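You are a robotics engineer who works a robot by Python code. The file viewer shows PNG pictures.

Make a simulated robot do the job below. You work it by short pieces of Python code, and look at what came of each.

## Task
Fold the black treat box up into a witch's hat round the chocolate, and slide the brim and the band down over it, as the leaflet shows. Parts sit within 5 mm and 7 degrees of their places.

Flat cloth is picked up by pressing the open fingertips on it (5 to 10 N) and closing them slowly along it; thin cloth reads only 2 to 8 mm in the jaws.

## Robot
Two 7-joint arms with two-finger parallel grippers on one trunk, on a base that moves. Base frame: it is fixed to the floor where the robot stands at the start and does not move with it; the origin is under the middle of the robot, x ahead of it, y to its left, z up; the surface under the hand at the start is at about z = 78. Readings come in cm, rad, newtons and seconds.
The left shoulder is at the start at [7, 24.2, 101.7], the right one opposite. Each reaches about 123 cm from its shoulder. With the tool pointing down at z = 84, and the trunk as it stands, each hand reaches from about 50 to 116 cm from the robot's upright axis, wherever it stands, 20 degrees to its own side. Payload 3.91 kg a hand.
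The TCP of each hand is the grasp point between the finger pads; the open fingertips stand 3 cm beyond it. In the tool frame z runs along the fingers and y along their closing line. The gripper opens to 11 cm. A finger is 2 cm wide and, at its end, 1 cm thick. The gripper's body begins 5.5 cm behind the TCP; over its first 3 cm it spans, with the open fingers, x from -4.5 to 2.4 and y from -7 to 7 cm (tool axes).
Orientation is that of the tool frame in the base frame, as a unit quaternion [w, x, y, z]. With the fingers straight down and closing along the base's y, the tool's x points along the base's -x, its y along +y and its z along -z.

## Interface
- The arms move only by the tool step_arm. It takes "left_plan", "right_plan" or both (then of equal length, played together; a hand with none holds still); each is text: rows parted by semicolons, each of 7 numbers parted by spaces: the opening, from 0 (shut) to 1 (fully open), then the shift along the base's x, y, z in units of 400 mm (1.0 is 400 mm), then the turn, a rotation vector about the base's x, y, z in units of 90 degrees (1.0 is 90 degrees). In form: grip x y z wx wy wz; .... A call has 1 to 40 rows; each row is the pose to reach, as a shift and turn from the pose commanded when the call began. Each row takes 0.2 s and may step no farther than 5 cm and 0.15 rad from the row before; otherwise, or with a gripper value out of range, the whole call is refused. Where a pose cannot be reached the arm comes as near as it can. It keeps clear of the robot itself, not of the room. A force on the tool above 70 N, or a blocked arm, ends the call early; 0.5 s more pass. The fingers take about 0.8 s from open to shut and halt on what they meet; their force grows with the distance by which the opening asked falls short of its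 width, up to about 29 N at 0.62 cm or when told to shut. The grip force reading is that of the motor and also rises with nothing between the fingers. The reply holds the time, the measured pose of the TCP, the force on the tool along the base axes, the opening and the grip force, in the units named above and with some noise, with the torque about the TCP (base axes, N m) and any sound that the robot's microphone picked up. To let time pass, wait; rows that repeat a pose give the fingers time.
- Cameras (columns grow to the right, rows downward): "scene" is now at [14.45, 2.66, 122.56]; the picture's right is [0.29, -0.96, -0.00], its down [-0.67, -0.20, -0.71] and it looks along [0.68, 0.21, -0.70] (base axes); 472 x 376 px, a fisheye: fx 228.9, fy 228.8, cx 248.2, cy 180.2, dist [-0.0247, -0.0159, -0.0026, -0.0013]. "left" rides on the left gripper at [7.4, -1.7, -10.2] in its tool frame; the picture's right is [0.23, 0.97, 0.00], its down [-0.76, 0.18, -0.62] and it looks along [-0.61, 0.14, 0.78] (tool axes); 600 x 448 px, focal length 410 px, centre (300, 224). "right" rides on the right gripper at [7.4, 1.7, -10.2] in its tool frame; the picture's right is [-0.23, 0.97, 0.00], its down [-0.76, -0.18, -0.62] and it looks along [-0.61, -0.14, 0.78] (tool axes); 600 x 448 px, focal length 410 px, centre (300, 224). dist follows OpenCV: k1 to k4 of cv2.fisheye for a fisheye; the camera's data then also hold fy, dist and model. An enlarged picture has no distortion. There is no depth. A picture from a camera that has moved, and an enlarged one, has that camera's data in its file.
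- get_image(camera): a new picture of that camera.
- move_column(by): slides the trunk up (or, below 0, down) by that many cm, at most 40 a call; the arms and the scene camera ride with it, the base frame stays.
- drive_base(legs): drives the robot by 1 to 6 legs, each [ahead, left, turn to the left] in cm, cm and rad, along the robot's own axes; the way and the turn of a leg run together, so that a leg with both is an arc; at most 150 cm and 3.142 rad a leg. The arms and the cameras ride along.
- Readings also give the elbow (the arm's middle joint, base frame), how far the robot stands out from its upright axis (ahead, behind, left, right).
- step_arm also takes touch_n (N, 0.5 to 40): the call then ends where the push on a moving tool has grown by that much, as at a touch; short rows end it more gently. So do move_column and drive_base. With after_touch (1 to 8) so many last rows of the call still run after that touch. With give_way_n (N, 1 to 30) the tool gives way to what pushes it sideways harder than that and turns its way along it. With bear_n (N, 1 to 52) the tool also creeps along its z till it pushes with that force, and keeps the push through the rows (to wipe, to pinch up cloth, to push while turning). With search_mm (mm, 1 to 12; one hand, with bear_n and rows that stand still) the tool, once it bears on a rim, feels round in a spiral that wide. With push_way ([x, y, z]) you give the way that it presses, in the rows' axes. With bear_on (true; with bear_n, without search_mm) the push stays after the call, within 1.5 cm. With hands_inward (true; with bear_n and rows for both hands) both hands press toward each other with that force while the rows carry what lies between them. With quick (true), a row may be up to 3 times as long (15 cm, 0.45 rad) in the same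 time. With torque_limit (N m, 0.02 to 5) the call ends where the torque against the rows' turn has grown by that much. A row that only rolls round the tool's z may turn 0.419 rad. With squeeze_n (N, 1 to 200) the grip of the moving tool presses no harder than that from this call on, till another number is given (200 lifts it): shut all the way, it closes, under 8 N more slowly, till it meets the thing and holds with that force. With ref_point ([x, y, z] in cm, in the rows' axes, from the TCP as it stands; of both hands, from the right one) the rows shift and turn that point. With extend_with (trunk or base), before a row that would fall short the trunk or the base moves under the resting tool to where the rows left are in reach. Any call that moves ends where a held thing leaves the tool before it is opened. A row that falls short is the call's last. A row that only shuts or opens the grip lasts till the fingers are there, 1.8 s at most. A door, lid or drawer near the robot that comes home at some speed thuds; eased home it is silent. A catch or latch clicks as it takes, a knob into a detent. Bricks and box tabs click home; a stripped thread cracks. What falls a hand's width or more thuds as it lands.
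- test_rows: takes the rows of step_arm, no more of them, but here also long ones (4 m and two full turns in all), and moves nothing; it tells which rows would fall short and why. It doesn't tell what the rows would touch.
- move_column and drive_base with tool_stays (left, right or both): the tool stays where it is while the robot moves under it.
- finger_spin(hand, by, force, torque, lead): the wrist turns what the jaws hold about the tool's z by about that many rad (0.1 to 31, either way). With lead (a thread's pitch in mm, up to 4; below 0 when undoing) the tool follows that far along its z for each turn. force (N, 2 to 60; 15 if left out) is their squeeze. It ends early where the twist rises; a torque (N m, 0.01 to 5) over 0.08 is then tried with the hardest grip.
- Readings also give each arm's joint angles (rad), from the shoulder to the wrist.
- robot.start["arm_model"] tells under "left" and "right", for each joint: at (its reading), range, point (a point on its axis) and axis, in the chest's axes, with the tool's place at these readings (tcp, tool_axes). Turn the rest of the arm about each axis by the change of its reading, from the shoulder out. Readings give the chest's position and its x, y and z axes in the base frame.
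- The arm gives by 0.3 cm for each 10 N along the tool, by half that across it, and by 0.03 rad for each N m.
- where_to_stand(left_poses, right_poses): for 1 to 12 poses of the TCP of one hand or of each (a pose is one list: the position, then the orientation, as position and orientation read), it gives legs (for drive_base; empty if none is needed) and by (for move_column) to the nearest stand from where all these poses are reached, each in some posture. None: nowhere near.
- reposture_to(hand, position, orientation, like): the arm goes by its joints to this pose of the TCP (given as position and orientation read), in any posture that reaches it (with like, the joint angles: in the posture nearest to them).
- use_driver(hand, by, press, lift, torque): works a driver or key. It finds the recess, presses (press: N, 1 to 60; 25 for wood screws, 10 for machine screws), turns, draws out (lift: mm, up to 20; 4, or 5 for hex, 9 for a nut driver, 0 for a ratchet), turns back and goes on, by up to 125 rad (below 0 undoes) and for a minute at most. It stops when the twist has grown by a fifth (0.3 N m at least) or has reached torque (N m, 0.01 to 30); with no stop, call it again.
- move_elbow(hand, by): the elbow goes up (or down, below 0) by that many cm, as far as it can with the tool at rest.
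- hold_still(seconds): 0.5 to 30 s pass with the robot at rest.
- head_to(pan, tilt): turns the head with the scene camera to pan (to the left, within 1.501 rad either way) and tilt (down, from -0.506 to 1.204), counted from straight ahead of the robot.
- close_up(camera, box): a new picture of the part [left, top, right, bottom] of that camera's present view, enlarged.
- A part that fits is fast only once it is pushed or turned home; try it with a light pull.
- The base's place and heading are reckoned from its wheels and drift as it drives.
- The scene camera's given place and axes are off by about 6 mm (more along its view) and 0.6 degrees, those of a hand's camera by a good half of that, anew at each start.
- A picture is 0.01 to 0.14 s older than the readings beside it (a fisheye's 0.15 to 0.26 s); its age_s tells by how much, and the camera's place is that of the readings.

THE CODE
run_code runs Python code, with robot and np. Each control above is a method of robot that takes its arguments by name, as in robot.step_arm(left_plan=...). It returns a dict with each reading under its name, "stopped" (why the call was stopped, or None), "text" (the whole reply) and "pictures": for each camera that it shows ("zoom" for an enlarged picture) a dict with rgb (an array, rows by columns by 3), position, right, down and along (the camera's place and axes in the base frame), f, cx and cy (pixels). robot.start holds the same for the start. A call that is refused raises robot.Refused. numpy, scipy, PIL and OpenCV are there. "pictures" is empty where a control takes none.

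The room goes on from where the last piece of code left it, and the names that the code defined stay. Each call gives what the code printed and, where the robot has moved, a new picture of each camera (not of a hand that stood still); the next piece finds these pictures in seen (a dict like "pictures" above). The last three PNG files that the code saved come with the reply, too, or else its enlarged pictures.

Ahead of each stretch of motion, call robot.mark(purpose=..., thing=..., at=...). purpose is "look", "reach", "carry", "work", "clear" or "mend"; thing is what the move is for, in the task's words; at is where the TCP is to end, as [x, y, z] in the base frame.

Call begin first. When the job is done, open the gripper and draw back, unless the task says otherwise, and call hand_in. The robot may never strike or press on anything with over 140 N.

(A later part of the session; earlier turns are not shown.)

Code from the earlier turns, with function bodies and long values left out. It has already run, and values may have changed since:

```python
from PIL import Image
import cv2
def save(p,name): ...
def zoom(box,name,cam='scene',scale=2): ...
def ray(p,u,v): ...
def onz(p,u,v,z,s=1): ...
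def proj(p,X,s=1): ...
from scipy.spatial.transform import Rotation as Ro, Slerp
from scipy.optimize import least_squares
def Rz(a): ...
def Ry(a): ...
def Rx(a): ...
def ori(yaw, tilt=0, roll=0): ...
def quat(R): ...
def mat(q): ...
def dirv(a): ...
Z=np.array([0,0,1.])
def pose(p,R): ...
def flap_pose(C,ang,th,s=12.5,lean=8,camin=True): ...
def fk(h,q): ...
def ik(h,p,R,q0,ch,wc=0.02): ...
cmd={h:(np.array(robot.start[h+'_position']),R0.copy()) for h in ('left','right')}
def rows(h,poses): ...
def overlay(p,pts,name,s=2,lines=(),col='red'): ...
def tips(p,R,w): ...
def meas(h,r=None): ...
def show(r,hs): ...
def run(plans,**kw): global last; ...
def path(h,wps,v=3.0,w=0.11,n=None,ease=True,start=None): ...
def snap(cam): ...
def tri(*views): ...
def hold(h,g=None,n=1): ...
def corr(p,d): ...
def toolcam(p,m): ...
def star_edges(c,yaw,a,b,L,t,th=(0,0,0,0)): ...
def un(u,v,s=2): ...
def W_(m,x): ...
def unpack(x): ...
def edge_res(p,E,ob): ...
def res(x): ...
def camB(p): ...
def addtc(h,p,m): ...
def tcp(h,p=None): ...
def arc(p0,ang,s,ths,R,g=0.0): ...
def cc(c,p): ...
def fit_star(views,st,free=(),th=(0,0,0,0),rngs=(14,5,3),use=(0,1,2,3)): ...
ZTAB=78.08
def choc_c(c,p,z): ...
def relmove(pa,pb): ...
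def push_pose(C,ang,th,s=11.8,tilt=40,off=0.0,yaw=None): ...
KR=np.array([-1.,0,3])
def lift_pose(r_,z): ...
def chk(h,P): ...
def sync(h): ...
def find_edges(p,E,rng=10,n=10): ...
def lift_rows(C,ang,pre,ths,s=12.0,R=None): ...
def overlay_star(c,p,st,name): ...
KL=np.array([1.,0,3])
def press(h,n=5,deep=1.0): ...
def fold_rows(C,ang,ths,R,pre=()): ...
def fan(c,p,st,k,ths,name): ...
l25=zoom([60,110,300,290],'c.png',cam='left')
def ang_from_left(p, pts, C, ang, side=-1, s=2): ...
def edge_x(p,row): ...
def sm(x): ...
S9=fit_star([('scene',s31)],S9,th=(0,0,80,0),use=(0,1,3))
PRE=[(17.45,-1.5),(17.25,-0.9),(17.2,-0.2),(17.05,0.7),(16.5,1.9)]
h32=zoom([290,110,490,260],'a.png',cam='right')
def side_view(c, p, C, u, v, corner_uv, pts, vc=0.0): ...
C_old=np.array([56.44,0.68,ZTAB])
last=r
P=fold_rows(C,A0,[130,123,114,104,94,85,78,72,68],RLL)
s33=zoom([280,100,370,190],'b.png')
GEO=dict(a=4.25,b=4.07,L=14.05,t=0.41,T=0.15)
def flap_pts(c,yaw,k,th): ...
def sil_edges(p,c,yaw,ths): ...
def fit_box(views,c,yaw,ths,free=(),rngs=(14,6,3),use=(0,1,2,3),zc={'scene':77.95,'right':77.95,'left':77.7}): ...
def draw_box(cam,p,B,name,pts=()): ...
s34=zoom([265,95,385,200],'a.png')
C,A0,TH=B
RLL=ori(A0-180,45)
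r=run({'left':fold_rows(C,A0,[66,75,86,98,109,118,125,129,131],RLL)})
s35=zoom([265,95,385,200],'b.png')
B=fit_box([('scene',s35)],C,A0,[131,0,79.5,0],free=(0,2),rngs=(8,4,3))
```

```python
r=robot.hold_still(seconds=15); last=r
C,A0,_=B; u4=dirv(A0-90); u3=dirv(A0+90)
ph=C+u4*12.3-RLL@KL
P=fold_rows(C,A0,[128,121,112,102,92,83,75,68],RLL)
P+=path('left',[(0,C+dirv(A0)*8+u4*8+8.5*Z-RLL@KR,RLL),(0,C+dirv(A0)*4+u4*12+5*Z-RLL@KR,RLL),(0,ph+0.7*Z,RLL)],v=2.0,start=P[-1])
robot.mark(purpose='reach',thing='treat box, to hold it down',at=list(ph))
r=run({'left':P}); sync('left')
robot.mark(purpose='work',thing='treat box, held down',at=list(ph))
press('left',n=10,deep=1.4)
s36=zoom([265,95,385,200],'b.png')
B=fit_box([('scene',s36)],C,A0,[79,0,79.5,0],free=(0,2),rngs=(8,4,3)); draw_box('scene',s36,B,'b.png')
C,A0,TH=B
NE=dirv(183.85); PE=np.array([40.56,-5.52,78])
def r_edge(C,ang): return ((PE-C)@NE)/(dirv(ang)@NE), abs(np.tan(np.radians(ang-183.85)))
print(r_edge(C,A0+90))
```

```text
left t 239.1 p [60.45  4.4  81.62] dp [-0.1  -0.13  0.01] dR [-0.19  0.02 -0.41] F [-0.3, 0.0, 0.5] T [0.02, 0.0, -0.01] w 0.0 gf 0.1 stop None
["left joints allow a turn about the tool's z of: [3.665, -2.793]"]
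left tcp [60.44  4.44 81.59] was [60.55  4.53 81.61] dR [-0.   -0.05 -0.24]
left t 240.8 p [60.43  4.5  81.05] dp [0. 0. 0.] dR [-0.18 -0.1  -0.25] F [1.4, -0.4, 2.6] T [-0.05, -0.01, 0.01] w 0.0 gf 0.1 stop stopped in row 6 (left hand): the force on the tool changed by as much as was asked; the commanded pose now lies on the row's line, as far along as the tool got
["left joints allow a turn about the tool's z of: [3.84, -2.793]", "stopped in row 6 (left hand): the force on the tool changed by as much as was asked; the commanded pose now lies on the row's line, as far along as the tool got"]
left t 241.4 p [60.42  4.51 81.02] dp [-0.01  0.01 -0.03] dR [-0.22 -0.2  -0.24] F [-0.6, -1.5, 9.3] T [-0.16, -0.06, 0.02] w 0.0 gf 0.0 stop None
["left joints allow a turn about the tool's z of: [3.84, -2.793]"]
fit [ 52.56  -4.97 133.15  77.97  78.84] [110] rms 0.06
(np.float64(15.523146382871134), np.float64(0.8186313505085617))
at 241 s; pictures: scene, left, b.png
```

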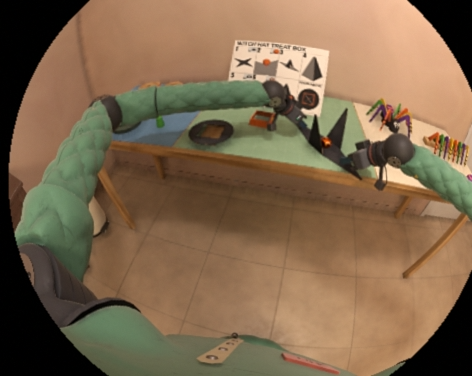

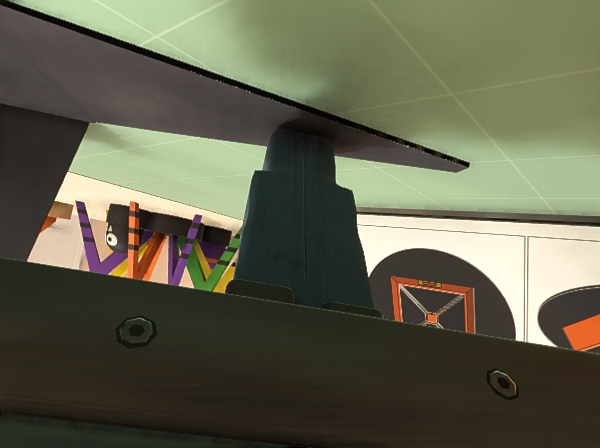

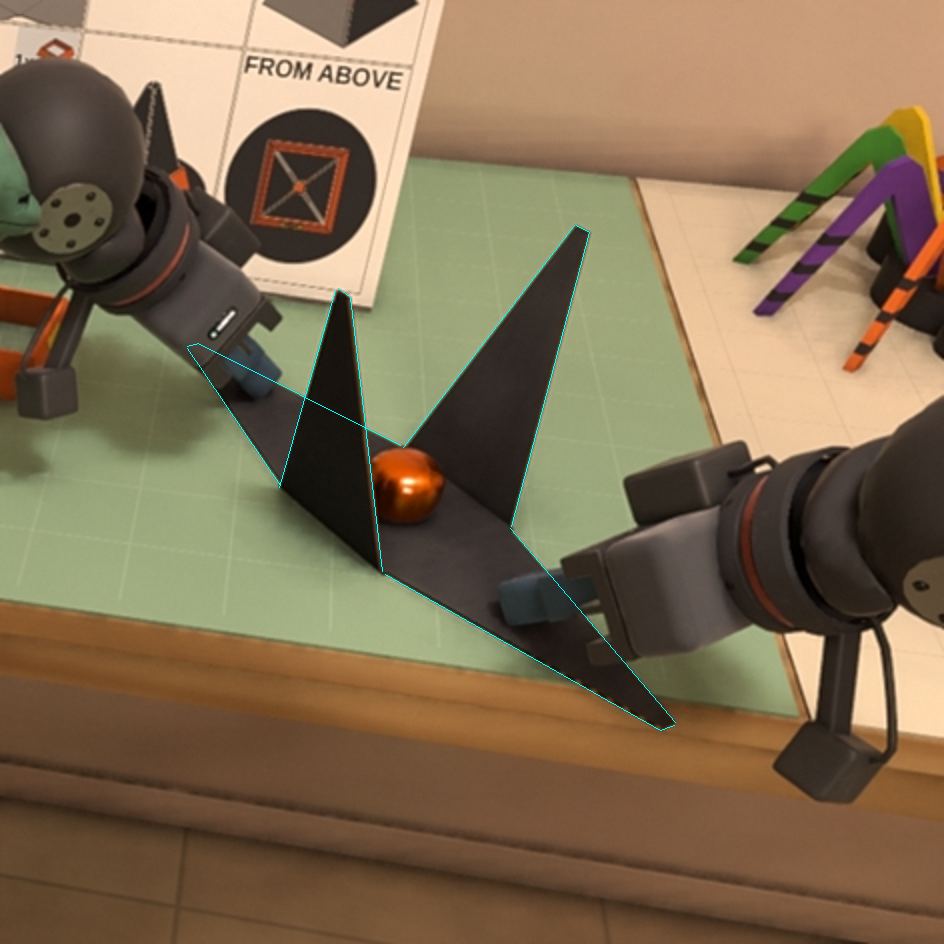

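```python
sync('right'); cmd['right']=(cmd['right'][0]-0.3*Z,cmd['right'][1]); RL=ori(A0-90,45)
P=fold_rows(C,A0+90,[],RL,pre=[(8.9,2.2),(10.2,3.0),(12.5,3.4),(15,3.4),(17.5,3.0),(19.2,1.9),(19.5,0.4),(19.1,-1.1),(18.4,-1.8)])
robot.mark(purpose='reach',thing='third flap of the treat box',at=list(P[-1][1]))
r=run({'right':P}); sync('right')
P=fold_rows(C,A0+90,[16,24,33,43,53,63,73,83,93,103,112,120,126,129,130.5],RL,pre=[(17.8,-1.8)]+PRE)
robot.mark(purpose='work',thing='third flap of the treat box',at=list(P[-1][1]))
r=run({'right':P}); sync('right'); show(last,['left'])
s37=zoom([265,90,385,195],'b.png')
B=fit_box([('scene',s37)],C,A0,[78.5,131,79,0],free=(0,1,2),rngs=(8,4,3)); draw_box('scene',s37,B,'b.png'); zoom([295,110,355,170],'a.png');
```

```text
right tcp [ 43.76 -12.24  80.94] was [ 43.75 -12.26  81.02] dR [ 0.62 -0.24 -0.31]
right t 244.4 p [ 37.15 -19.38  77.65] dp [ 0.07  0.11 -0.04] dR [ 0.27  0.13 -0.35] F [0.5, 0.1, -0.3] T [-0.01, 0.0, -0.02] w 0.03 gf 20.1 stop None
["right joints allow a turn about the tool's z of: [6.283, -0.524]"]
right tcp [ 37.16 -19.3   77.72] was [ 37.08 -19.49  77.69] dR [ 0.29  0.1  -0.37]
right t 249.1 p [51.65 -5.89 86.34] dp [-0.05 -0.12  0.  ] dR [ 0.25  0.01 -0.51] F [-0.9, -1.1, 1.0] T [-0.03, 0.03, 0.01] w 0.03 gf 20.4 stop None
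["right joints allow a turn about the tool's z of: [6.283, -0.524]"]
right tcp [51.62 -5.74 86.39] was [51.7  -5.77 86.34] dR [ 0.23 -0.06 -0.37]
left t 249.1 p [60.63  4.63 81.05] dp [0.2  0.13 0.  ] dR [-0.38 -0.3  -0.3 ] F [-0.7, 1.4, 9.1] T [-0.11, -0.15, -0.01] w 0.0 gf 0.1 stop None
["right joints allow a turn about the tool's z of: [6.283, -0.524]"]
fit [ 53.68  -4.42 134.73  85.77 134.85  79.88] [49] rms 0.174
at 249 s; pictures: scene, right, b.png, a.png
```

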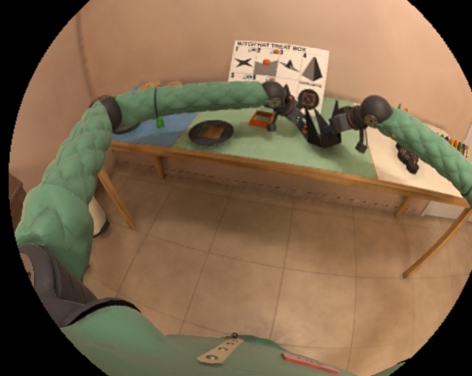

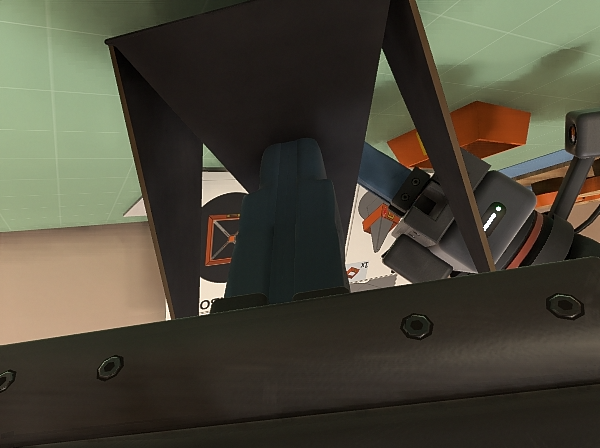

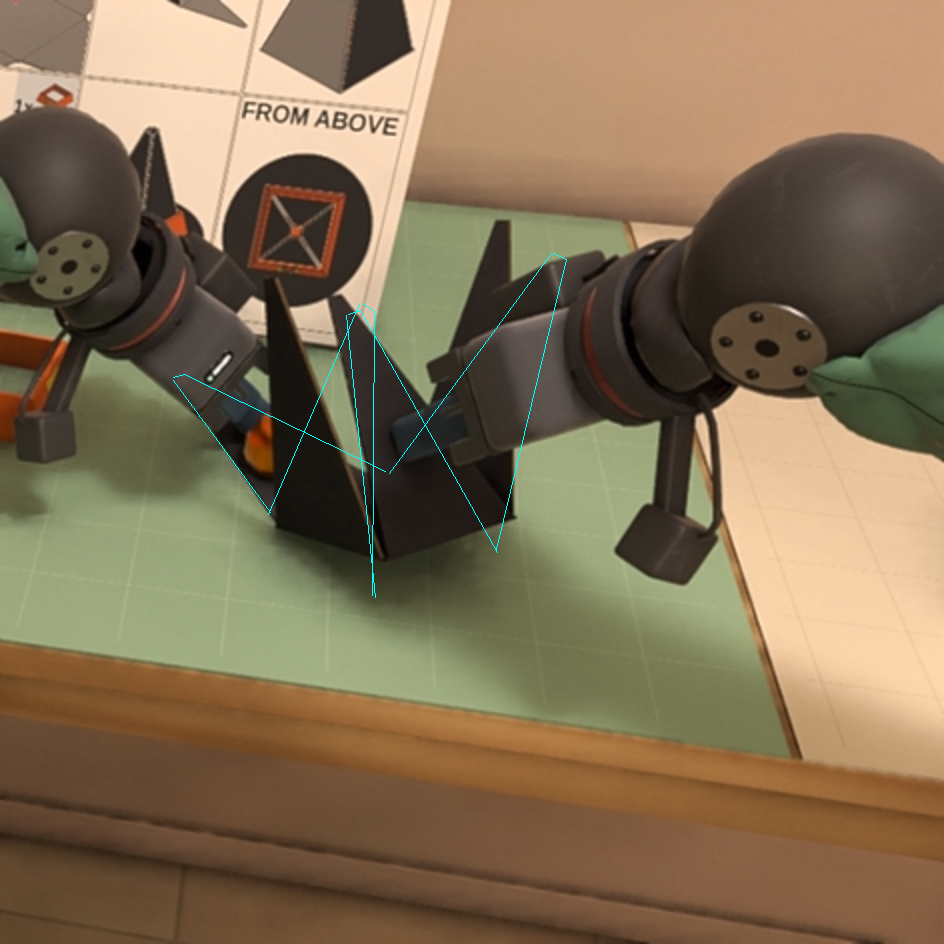

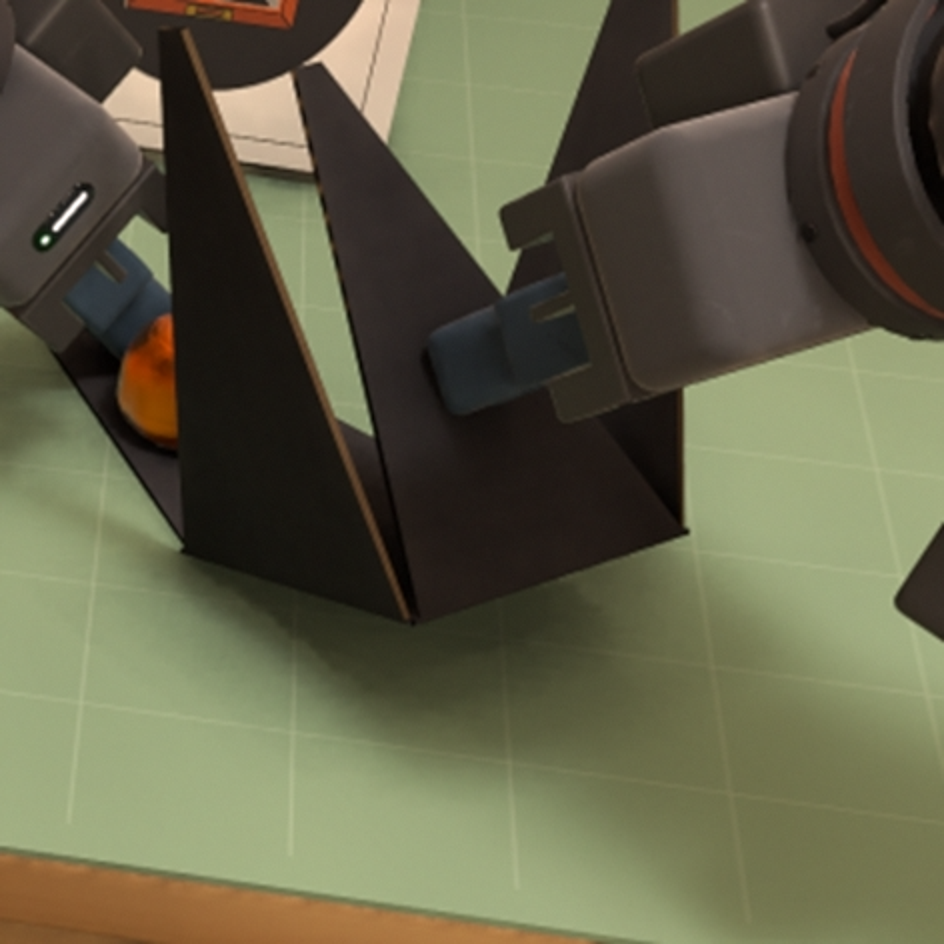

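```python
p=cc('scene',s37); u3=dirv(A0+90); v=dirv(A0); H4=C-4.25*u3
for t in (15,20,25,30):
    K=H4+8.5*(u3*np.cos(np.radians(t))+Z*np.sin(np.radians(t))); print(t,proj(p,K+4.25*v-0.1*Z,2),proj(p,K-4.25*v-0.1*Z,2))
print('seen (385,561) (516,516)')
l37=snap('left')[0]; overlay(l37,[],'a.png'); zoom([295,122,320,147],'b.png'); zoom([300,90,460,210],'c.png',cam='right');
```

```text
15 [387.35 575.13] [518.47 530.44]
20 [387.91 560.99] [519.67 516.6 ]
25 [387.54 546.4 ] [519.87 502.37]
30 [386.22 531.51] [519.06 487.89]
seen (385,561) (516,516)
at 249 s; pictures: a.png, b.png, c.png
```

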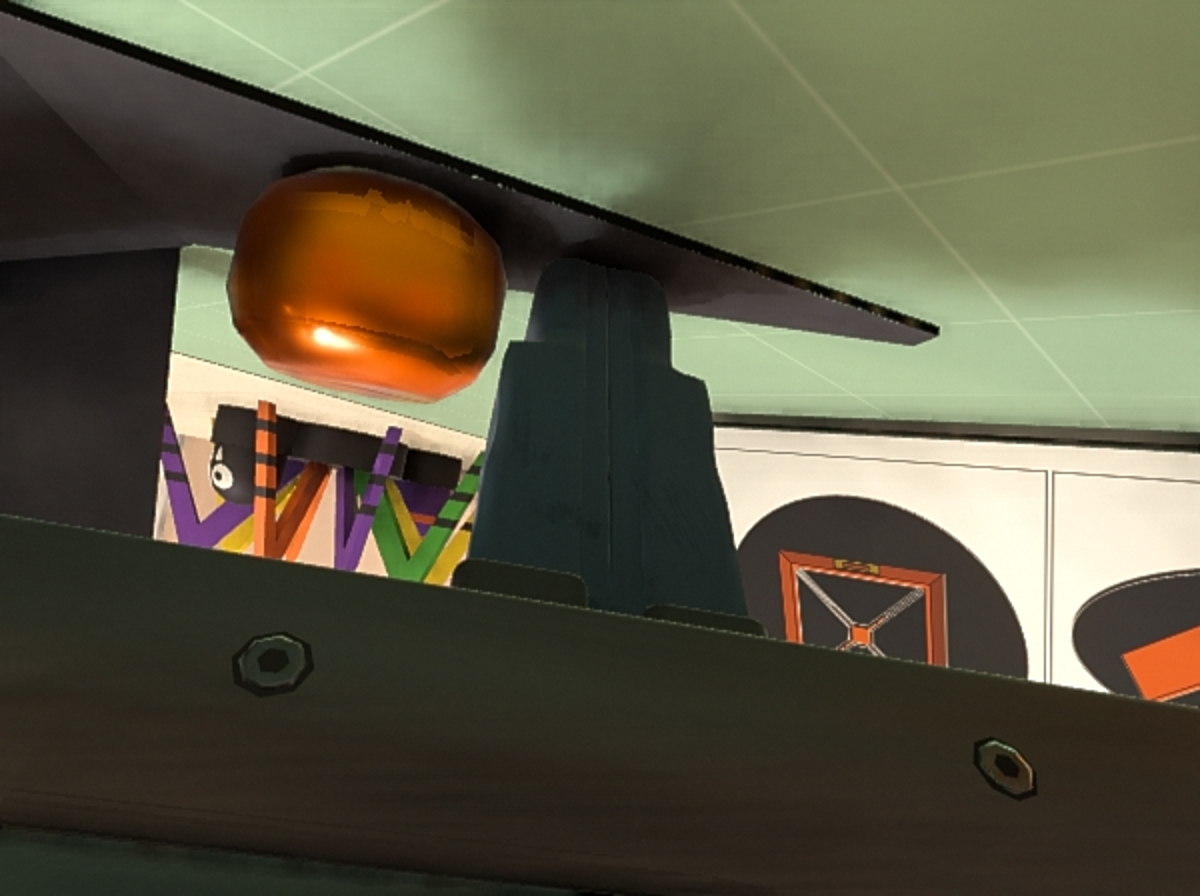

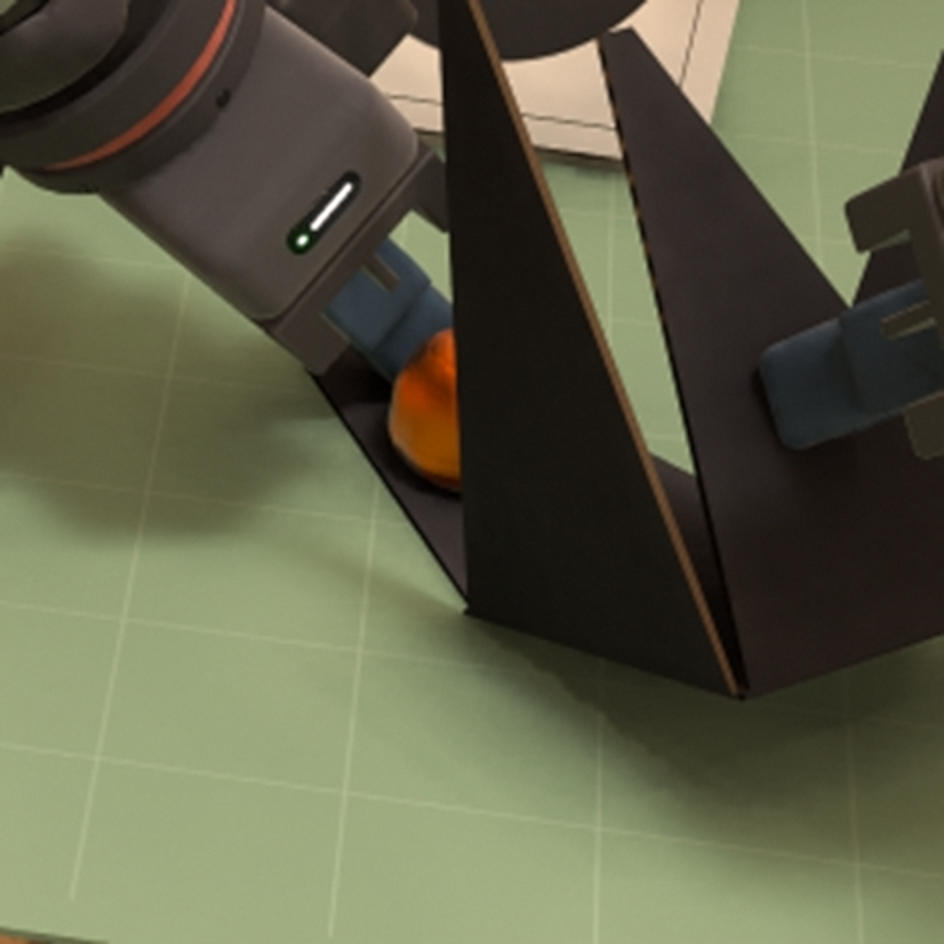

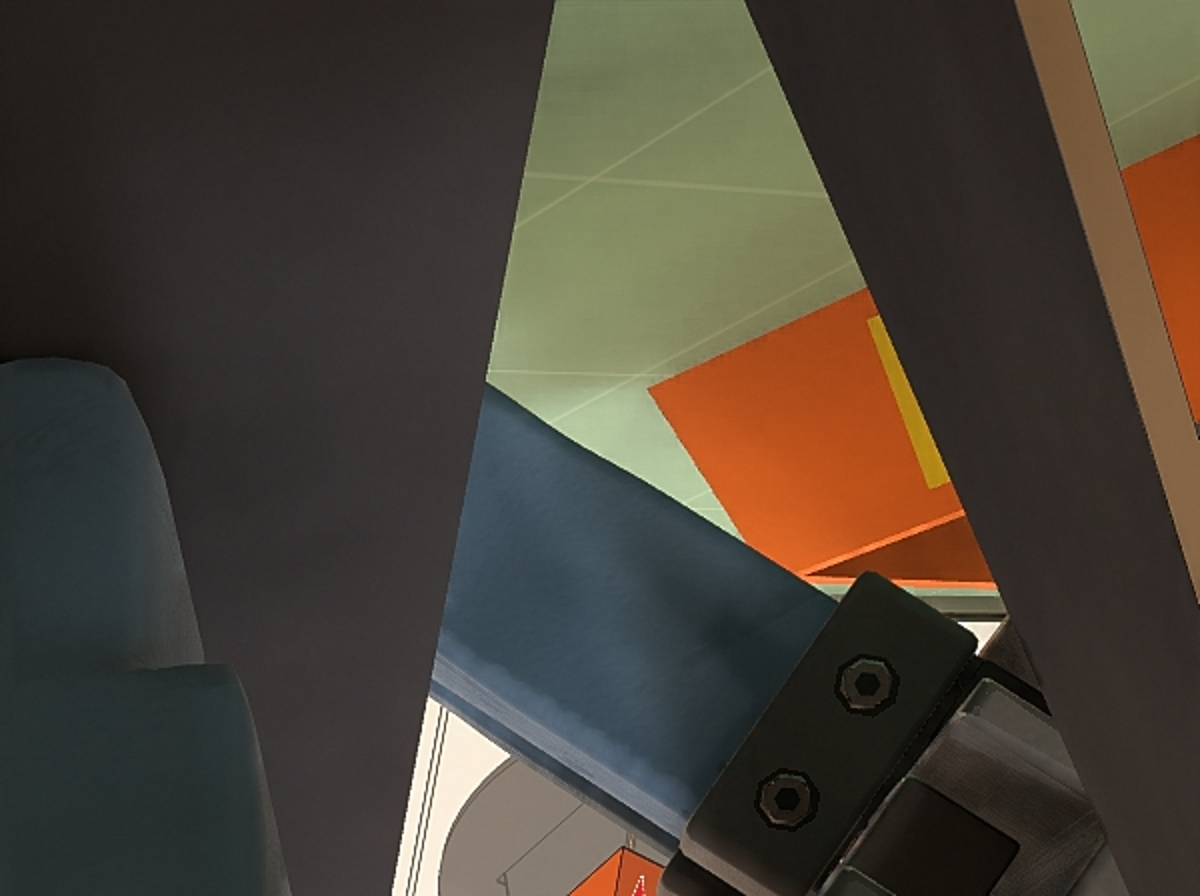

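```python
lz37=zoom([95,70,275,205],'a.png',cam='left')
def rectify(cam,p,X,name=None,sc=160,half=(2.4,2.0),gam=0.6):
    q=cc(cam,p); d=X-q['position']; d[2]=0; d/=np.linalg.norm(d); e=np.cross(d,Z)
    a=np.arange(-half[0],half[0],1/sc); b=np.arange(half[1],-half[1],-1/sc); AA,BB=np.meshgrid(a,b)
    uv=proj(q,X+AA[...,None]*e+BB[...,None]*Z).astype(np.float32)
    im=cv2.remap(np.asarray(p['rgb']).astype(np.uint8),uv[...,0],uv[...,1],cv2.INTER_CUBIC); return (255*(im/255.)**gam).astype(np.uint8)
q=cc('left',l37); o,d=ray(q,183,142); _,d1=ray(q,113,141); _,d2=ray(q,253,146); dist=1.9/np.sin(np.arccos(d1@d2)/2); Xc=o+d*dist; print(Xc,(Xc-C)@u4,(Xc-C)@dirv(A0),dist)
def ctr(cam,p,uv,X): q=cc(cam,p); o,d=ray(q,*un(*uv)); return o+d*np.linalg.norm(X-o)
ims=[rectify('left',lz37,Xc),rectify('left',l25,ctr('left',l25,(945,480),C_old)),rectify('right',h32,ctr('right',h32,(230,590),C))]
Image.fromarray(np.hstack([ims[0],ims[1][:,384:],ims[2][:,:384]])).save('b.png')
```

```text
[57.93  2.11 79.59] 8.757205395833475 1.489929476418963 12.374697915792142
at 249 s; pictures: a.png, b.png
```

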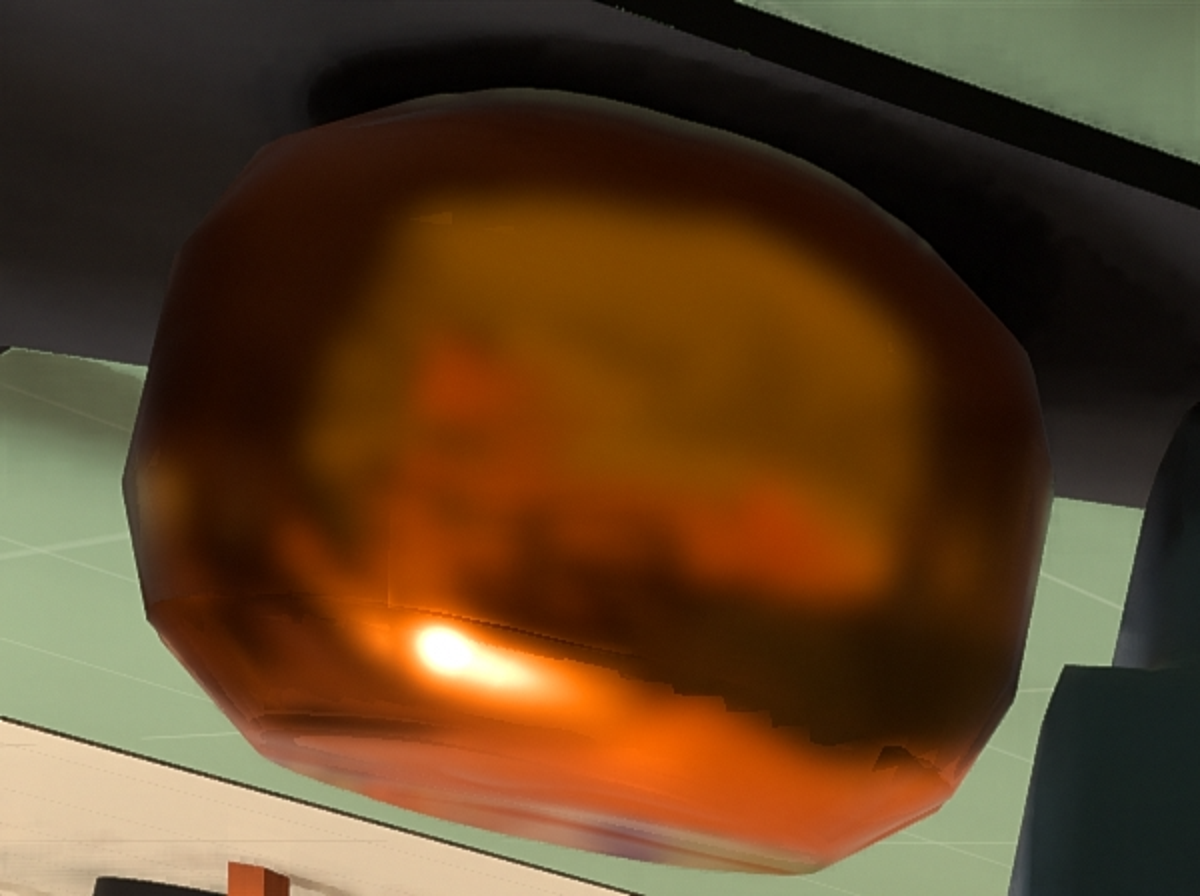

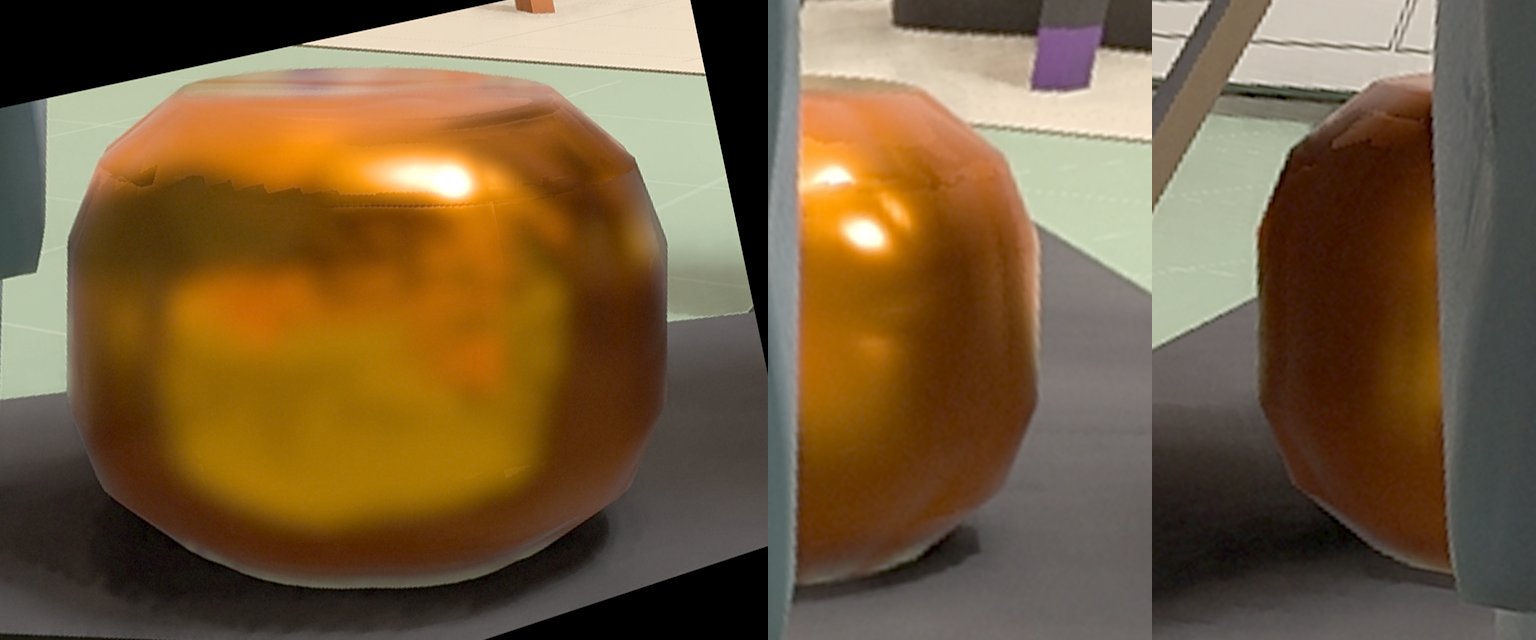

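```python
def tilt_state(p,cornerA,tip):
    q=cc('scene',p)
    def f(x):
        K=H4+8.5*(u3*np.cos(x[0])+Z*np.sin(x[0]))-0.1*Z; T=K+14.05*(u3*np.cos(x[1])+Z*np.sin(x[1]))
        return np.r_[proj(q,K+4.25*v,2)-cornerA,proj(q,T,2)-tip]
    s=least_squares(f,[0.35,2.5]); a=np.degrees(s.x); print('tilt',a[0],'flap world',a[1],'rel',a[1]-a[0],s.fun)
tilt_state(s37,(385,561),(336,296))
p=cmd['right'][0].copy()
robot.mark(purpose='work',thing='third flap of the treat box',at=list(p-0.55*Z))
r=run({'right':[(0,p-d*Z-0.2*d*u3,RL) for d in (0.15,0.35,0.55)]})
s38=zoom([265,90,385,195],'b.png')
```

```text
tilt 19.909508132296757 flap world 147.687211936667 rel 127.77770380437025 [ 2.91  0.25 -0.23 -0.22]
right t 250.0 p [51.66 -5.77 85.85] dp [-0.04 -0.1   0.01] dR [ 0.31  0.03 -0.37] F [-0.2, 0.2, 0.3] T [-0.03, 0.04, -0.02] w 0.03 gf 19.7 stop None
["right joints allow a turn about the tool's z of: [6.283, -0.524]"]
at 250 s; pictures: scene, right, b.png
```

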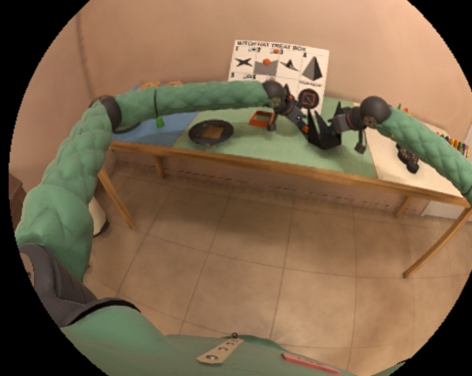

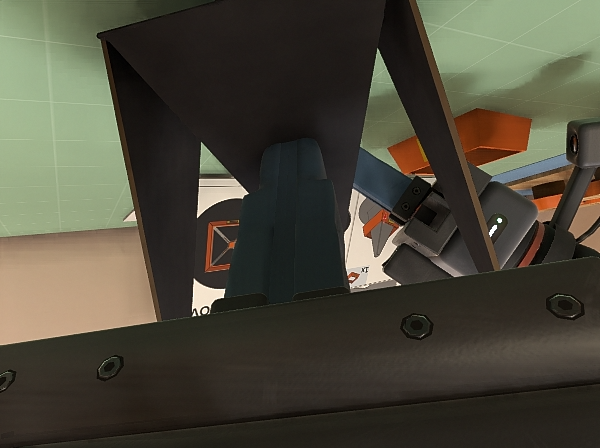

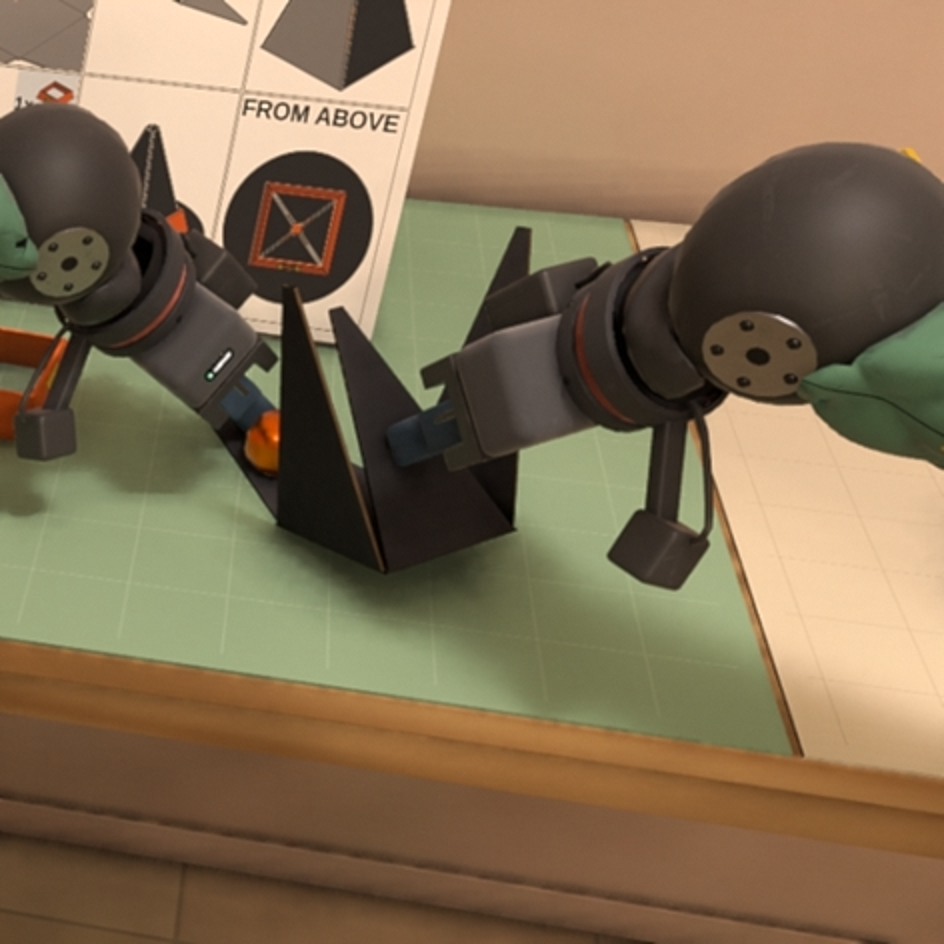

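```python
tilt_state(s38,(385,574),(336,308))
r=robot.hold_still(seconds=18); last=r
P=fold_rows(C,A0+90,[131,127,121,114,106,98,90,83,77,72,69],RL)
robot.mark(purpose='clear',thing='third flap of the treat box',at=list(P[-1][1]))
r=run({'right':P}); sync('right')
s39=zoom([265,90,385,195],'b.png'); l39=snap('left')[0]; overlay(l39,[],'a.png')
```

```text
tilt 15.549781434471262 flap world 147.36969474796473 rel 131.81991331349346 [ 2.31 -0.06  0.23  0.22]
right t 270.6 p [ 44.78 -12.4   88.89] dp [ 0.   -0.14 -0.09] dR [ 0.31  0.03 -0.37] F [1.1, -0.9, 0.6] T [0.0, -0.02, -0.02] w 0.03 gf 20.0 stop None
["right joints allow a turn about the tool's z of: [6.283, -0.349]"]
right tcp [ 44.76 -12.31  88.89] was [ 44.78 -12.26  88.98] dR [ 0.26  0.07 -0.39]
at 271 s; pictures: scene, right, b.png, a.png
```

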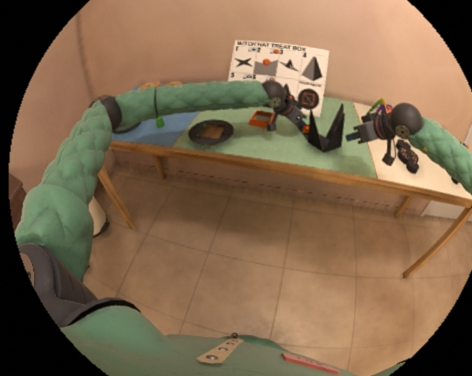

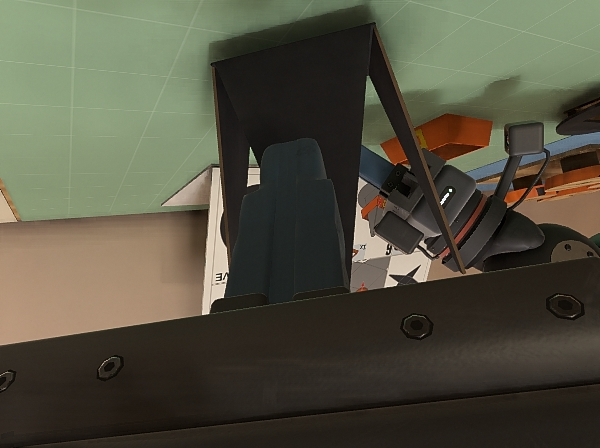

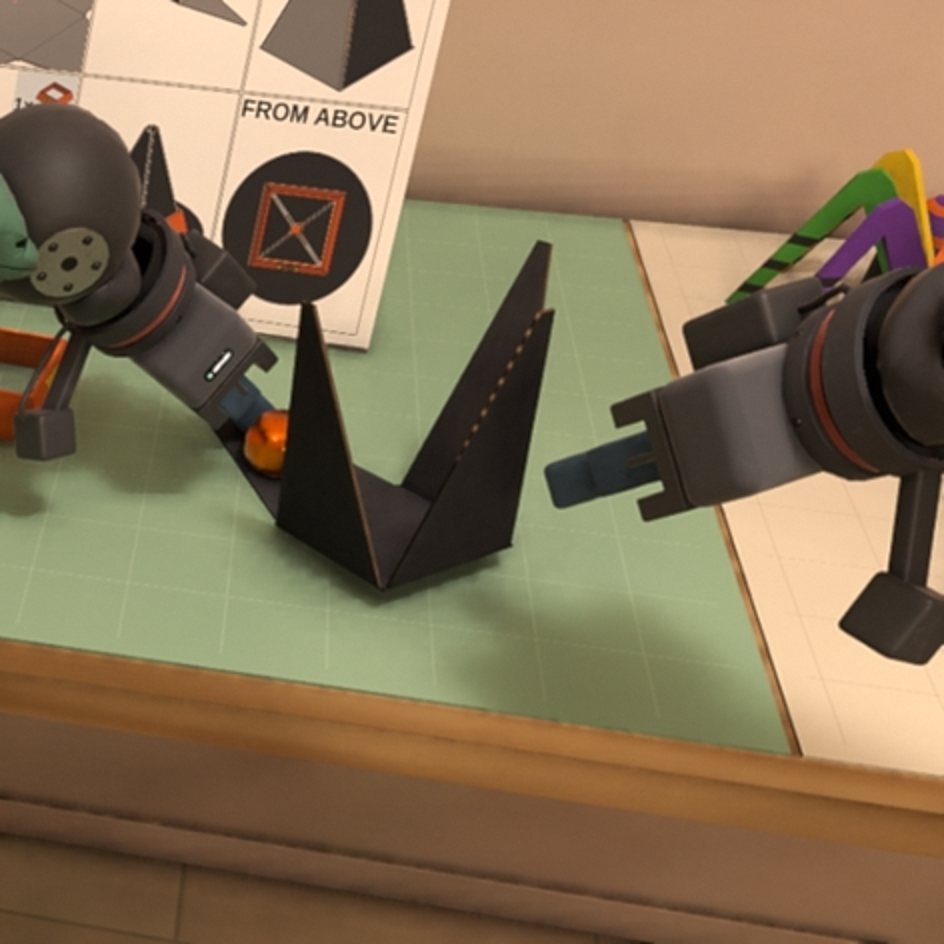

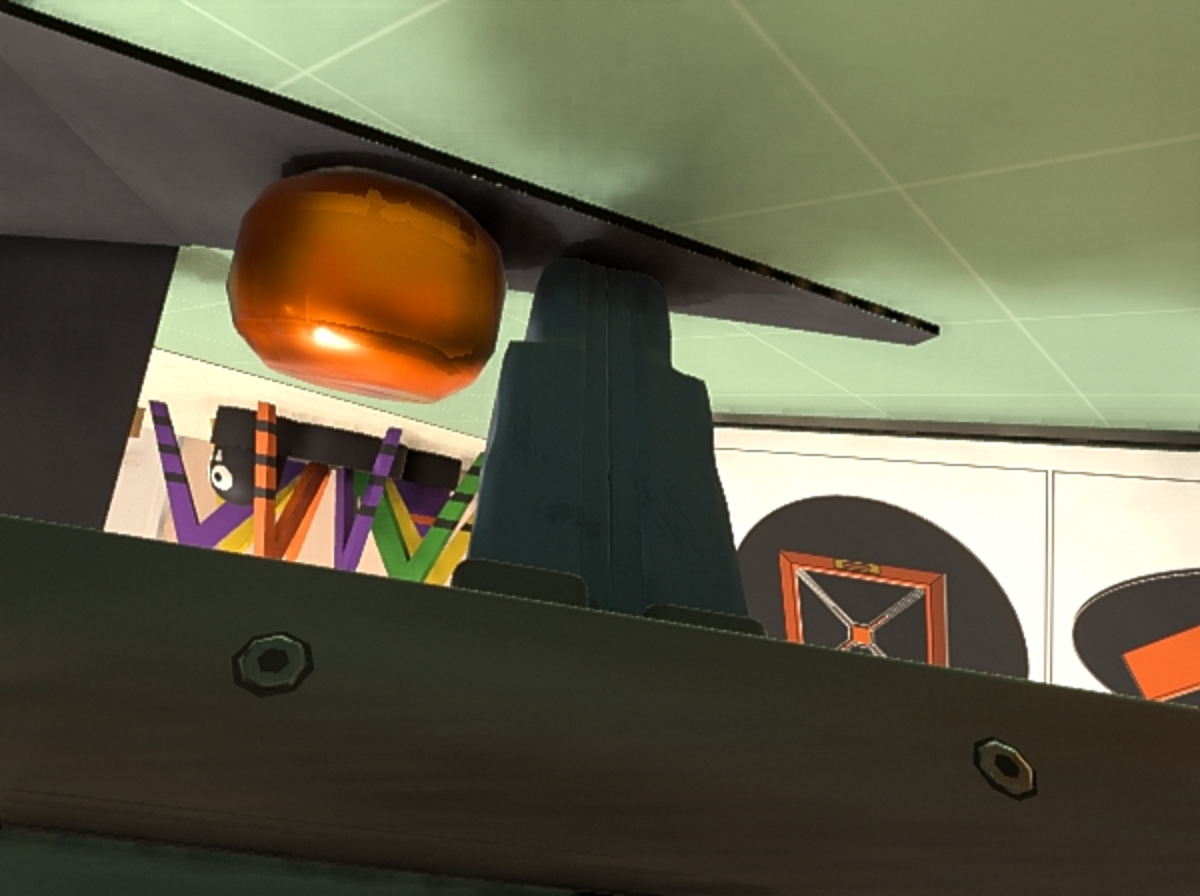

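```python
tilt_state(s39,(384,591),(546,312))
def boxes(h,w):
    cy=-1.7 if h=='left' else 1.7
    Bx={'rail':([-2.4,-7,-8.0],[2.4,7,-5.5]),'body':([-2.6,-7,-11.5],[2.6,7,-8]),'box':([-4.6,-3.5,-12.5],[-2.4,3.5,-7.5]),'neck':([-4,-4,-17],[4,4,-11.5]),'wrist':([-6,-6,-27],[6,6,-16]),'cam':([6.2,cy-1.8,-13],[9.9,cy+1.8,-9.0]),'brk':([2.5,cy-1.2,-14],[7.5,cy+1.2,-11])}
    for s in (-1,1):
        lo,hi=sorted([s*w/2,s*(w/2+1)]); Bx['tip%+d'%s]=([-1,lo,0.5],[1,hi,3]); lo,hi=sorted([s*w/2,s*(w/2+1.55)]); Bx['fin%+d'%s]=([-1.1,lo,-5.5],[1.1,hi,0.5])
    return Bx
def clear(h,P,X,skip=()):
    out=[]
    for g,p,R in P:
        Y=(X-p)@R; best=(99,'')
        for k,(lo,hi) in boxes(h,g*11).items():
            if k[:3] in skip: continue
            d=np.linalg.norm(np.maximum(np.maximum(np.array(lo)-Y,Y-np.array(hi)),0),axis=1).min()
            if d<best[0]: best=(round(float(d),1),k)
        out.append(best)
    return ' '.join('%.1f%s'%b for b in out)
def box_cloud(C,A0,ths,ks=(0,1,2,3)):
    X=[]
    for k in ks:
        A,_=flap_pts(C,A0,k,ths[k])
        for s in np.linspace(0,1,30):
            for t in np.linspace(0,1,9): X.append((A[0]*(1-s)+A[1]*s)*(1-t)+(A[3]*(1-s)+A[2]*s)*t)
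    return np.array(X)
LEAF=np.array([[73.8+0.54*z+0.018*(y+2.6),y,78+z] for z in np.arange(0,27.5,1.) for y in np.arange(-2.6,40.5,1.)])
BAND=np.array([[x,y,80.8] for x in np.arange(57,65.6,.5) for y in np.arange(15,23.6,.5)])
X0=box_cloud(C,A0,[79,79,79,0],(0,1,2)); Rt=Ro.from_rotvec(np.cross(u3,Z)*np.radians(10)).as_matrix(); X1=H4+(X0-H4)@Rt.T
sync('left'); pl=cmd['left'][0].copy(); RC=ori(A0-90,-42); Xc=C+8.76*u4+1.45*v+1.6*Z
pc=Xc-RC@np.array([0,0,2.0]); print('lowest finger corner',(pc+RC@np.array([-1,0,3]))[2]-ZTAB)
P1=[(0,pl+d*Z,RLL) for d in (0.1,0.4,0.8,1.3,1.9,2.6)]
P2=path('left',[(0.1,pl+5.5*Z+1*u4,ori(-35,33)),(0.4,C+13.5*u4+1.5*v+9.5*Z,ori(5,-5)),(0.52,pc+2.5*u4+4.2*Z,RC)],v=2,w=0.125,start=P1[-1])
print(chk('left',P1+P2),len(P1+P2)); print(clear('left',P2,np.vstack([X0,X1]))); print(clear('left',P2,np.vstack([LEAF,BAND]))); print(clear('left',P2,Xc[None]+[0,0,0.8]))
pin=C+1.6*Z-RC@np.array([0,0,2.0]); print(clear('left',[(0.34,pin,RC),(0.43,pin,RC)],X0),clear('left',[(0.34,pin+1*Z,RC)],X1))
print(robot.test_rows(left_plan=rows('left',P1+P2+[(0.5,pc,RC),(0.5,pin,RC)]))['text'])
```

```text
tilt 8.819378628130135 flap world 88.72386627855917 rel 79.90448765042903 [ 0.44  1.29  0.51 -0.83]
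left tcp [60.51  4.6  80.98] was [60.43  4.5  81.05] dR [-0.23 -0.36 -0.19]
lowest finger corner 0.18772456816374472
(np.float64(1.17), 0.119) 26
2.1rail 2.2rail 2.3body 2.4body 3.3body 4.2cam 3.6cam 3.3cam 3.5cam 4.2cam 5.3cam 6.4cam 7.1rail 7.7rail 7.8tip-1 7.5tip-1 7.3tip-1 6.9tip+1 6.4tip+1 6.2tip+1
5.8rail 7.2rail 8.7rail 8.9fin+1 8.8tip+1 8.5tip+1 8.2tip+1 8.0tip+1 7.8tip+1 7.7tip+1 7.5tip+1 7.3tip+1 7.3tip+1 7.3tip+1 7.4tip+1 7.6fin+1 7.5fin+1 6.4wrist 5.3wrist 4.8wrist
3.1tip-1 3.7tip-1 4.4tip-1 4.5tip-1 4.5tip-1 4.6tip-1 4.6tip-1 4.7tip-1 4.7tip-1 4.8tip-1 4.8tip-1 4.9tip-1 5.0tip-1 5.0tip-1 4.9tip-1 4.8tip-1 4.7tip-1 4.5tip-1 4.4tip-1 4.3tip+1
1.3fin+1 0.8fin+1 0.1rail
every row is in reach
at 271 s; pictures: scene
```

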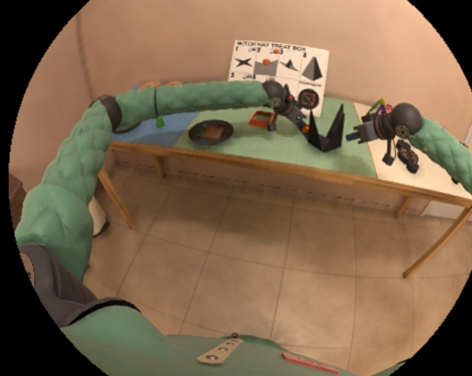

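```python
cmd['left']=(pl-0.25*Z,RLL)
robot.mark(purpose='mend',thing='chocolate',at=list(pc))
r=run({'left':P1+P2}); l40=sync('left'); s40=zoom([265,90,385,195],'b.png'); overlay(l40,[],'a.png')
```

```text
left t 276.2 p [60.7   4.63 85.28] dp [-0.05 -0.09 -0.09] dR [ 0.24 -0.24 -0.24] F [0.5, 0.5, 0.4] T [-0.01, 0.01, 0.0] w 5.68 gf 0.0 stop None
["left joints allow a turn about the tool's z of: [4.538, -1.745]"]
left tcp [60.71  4.63 85.2 ] was [60.75  4.72 85.37] dR [ 0.19 -0.09 -0.29]
at 276 s; pictures: scene, left, b.png, a.png
```

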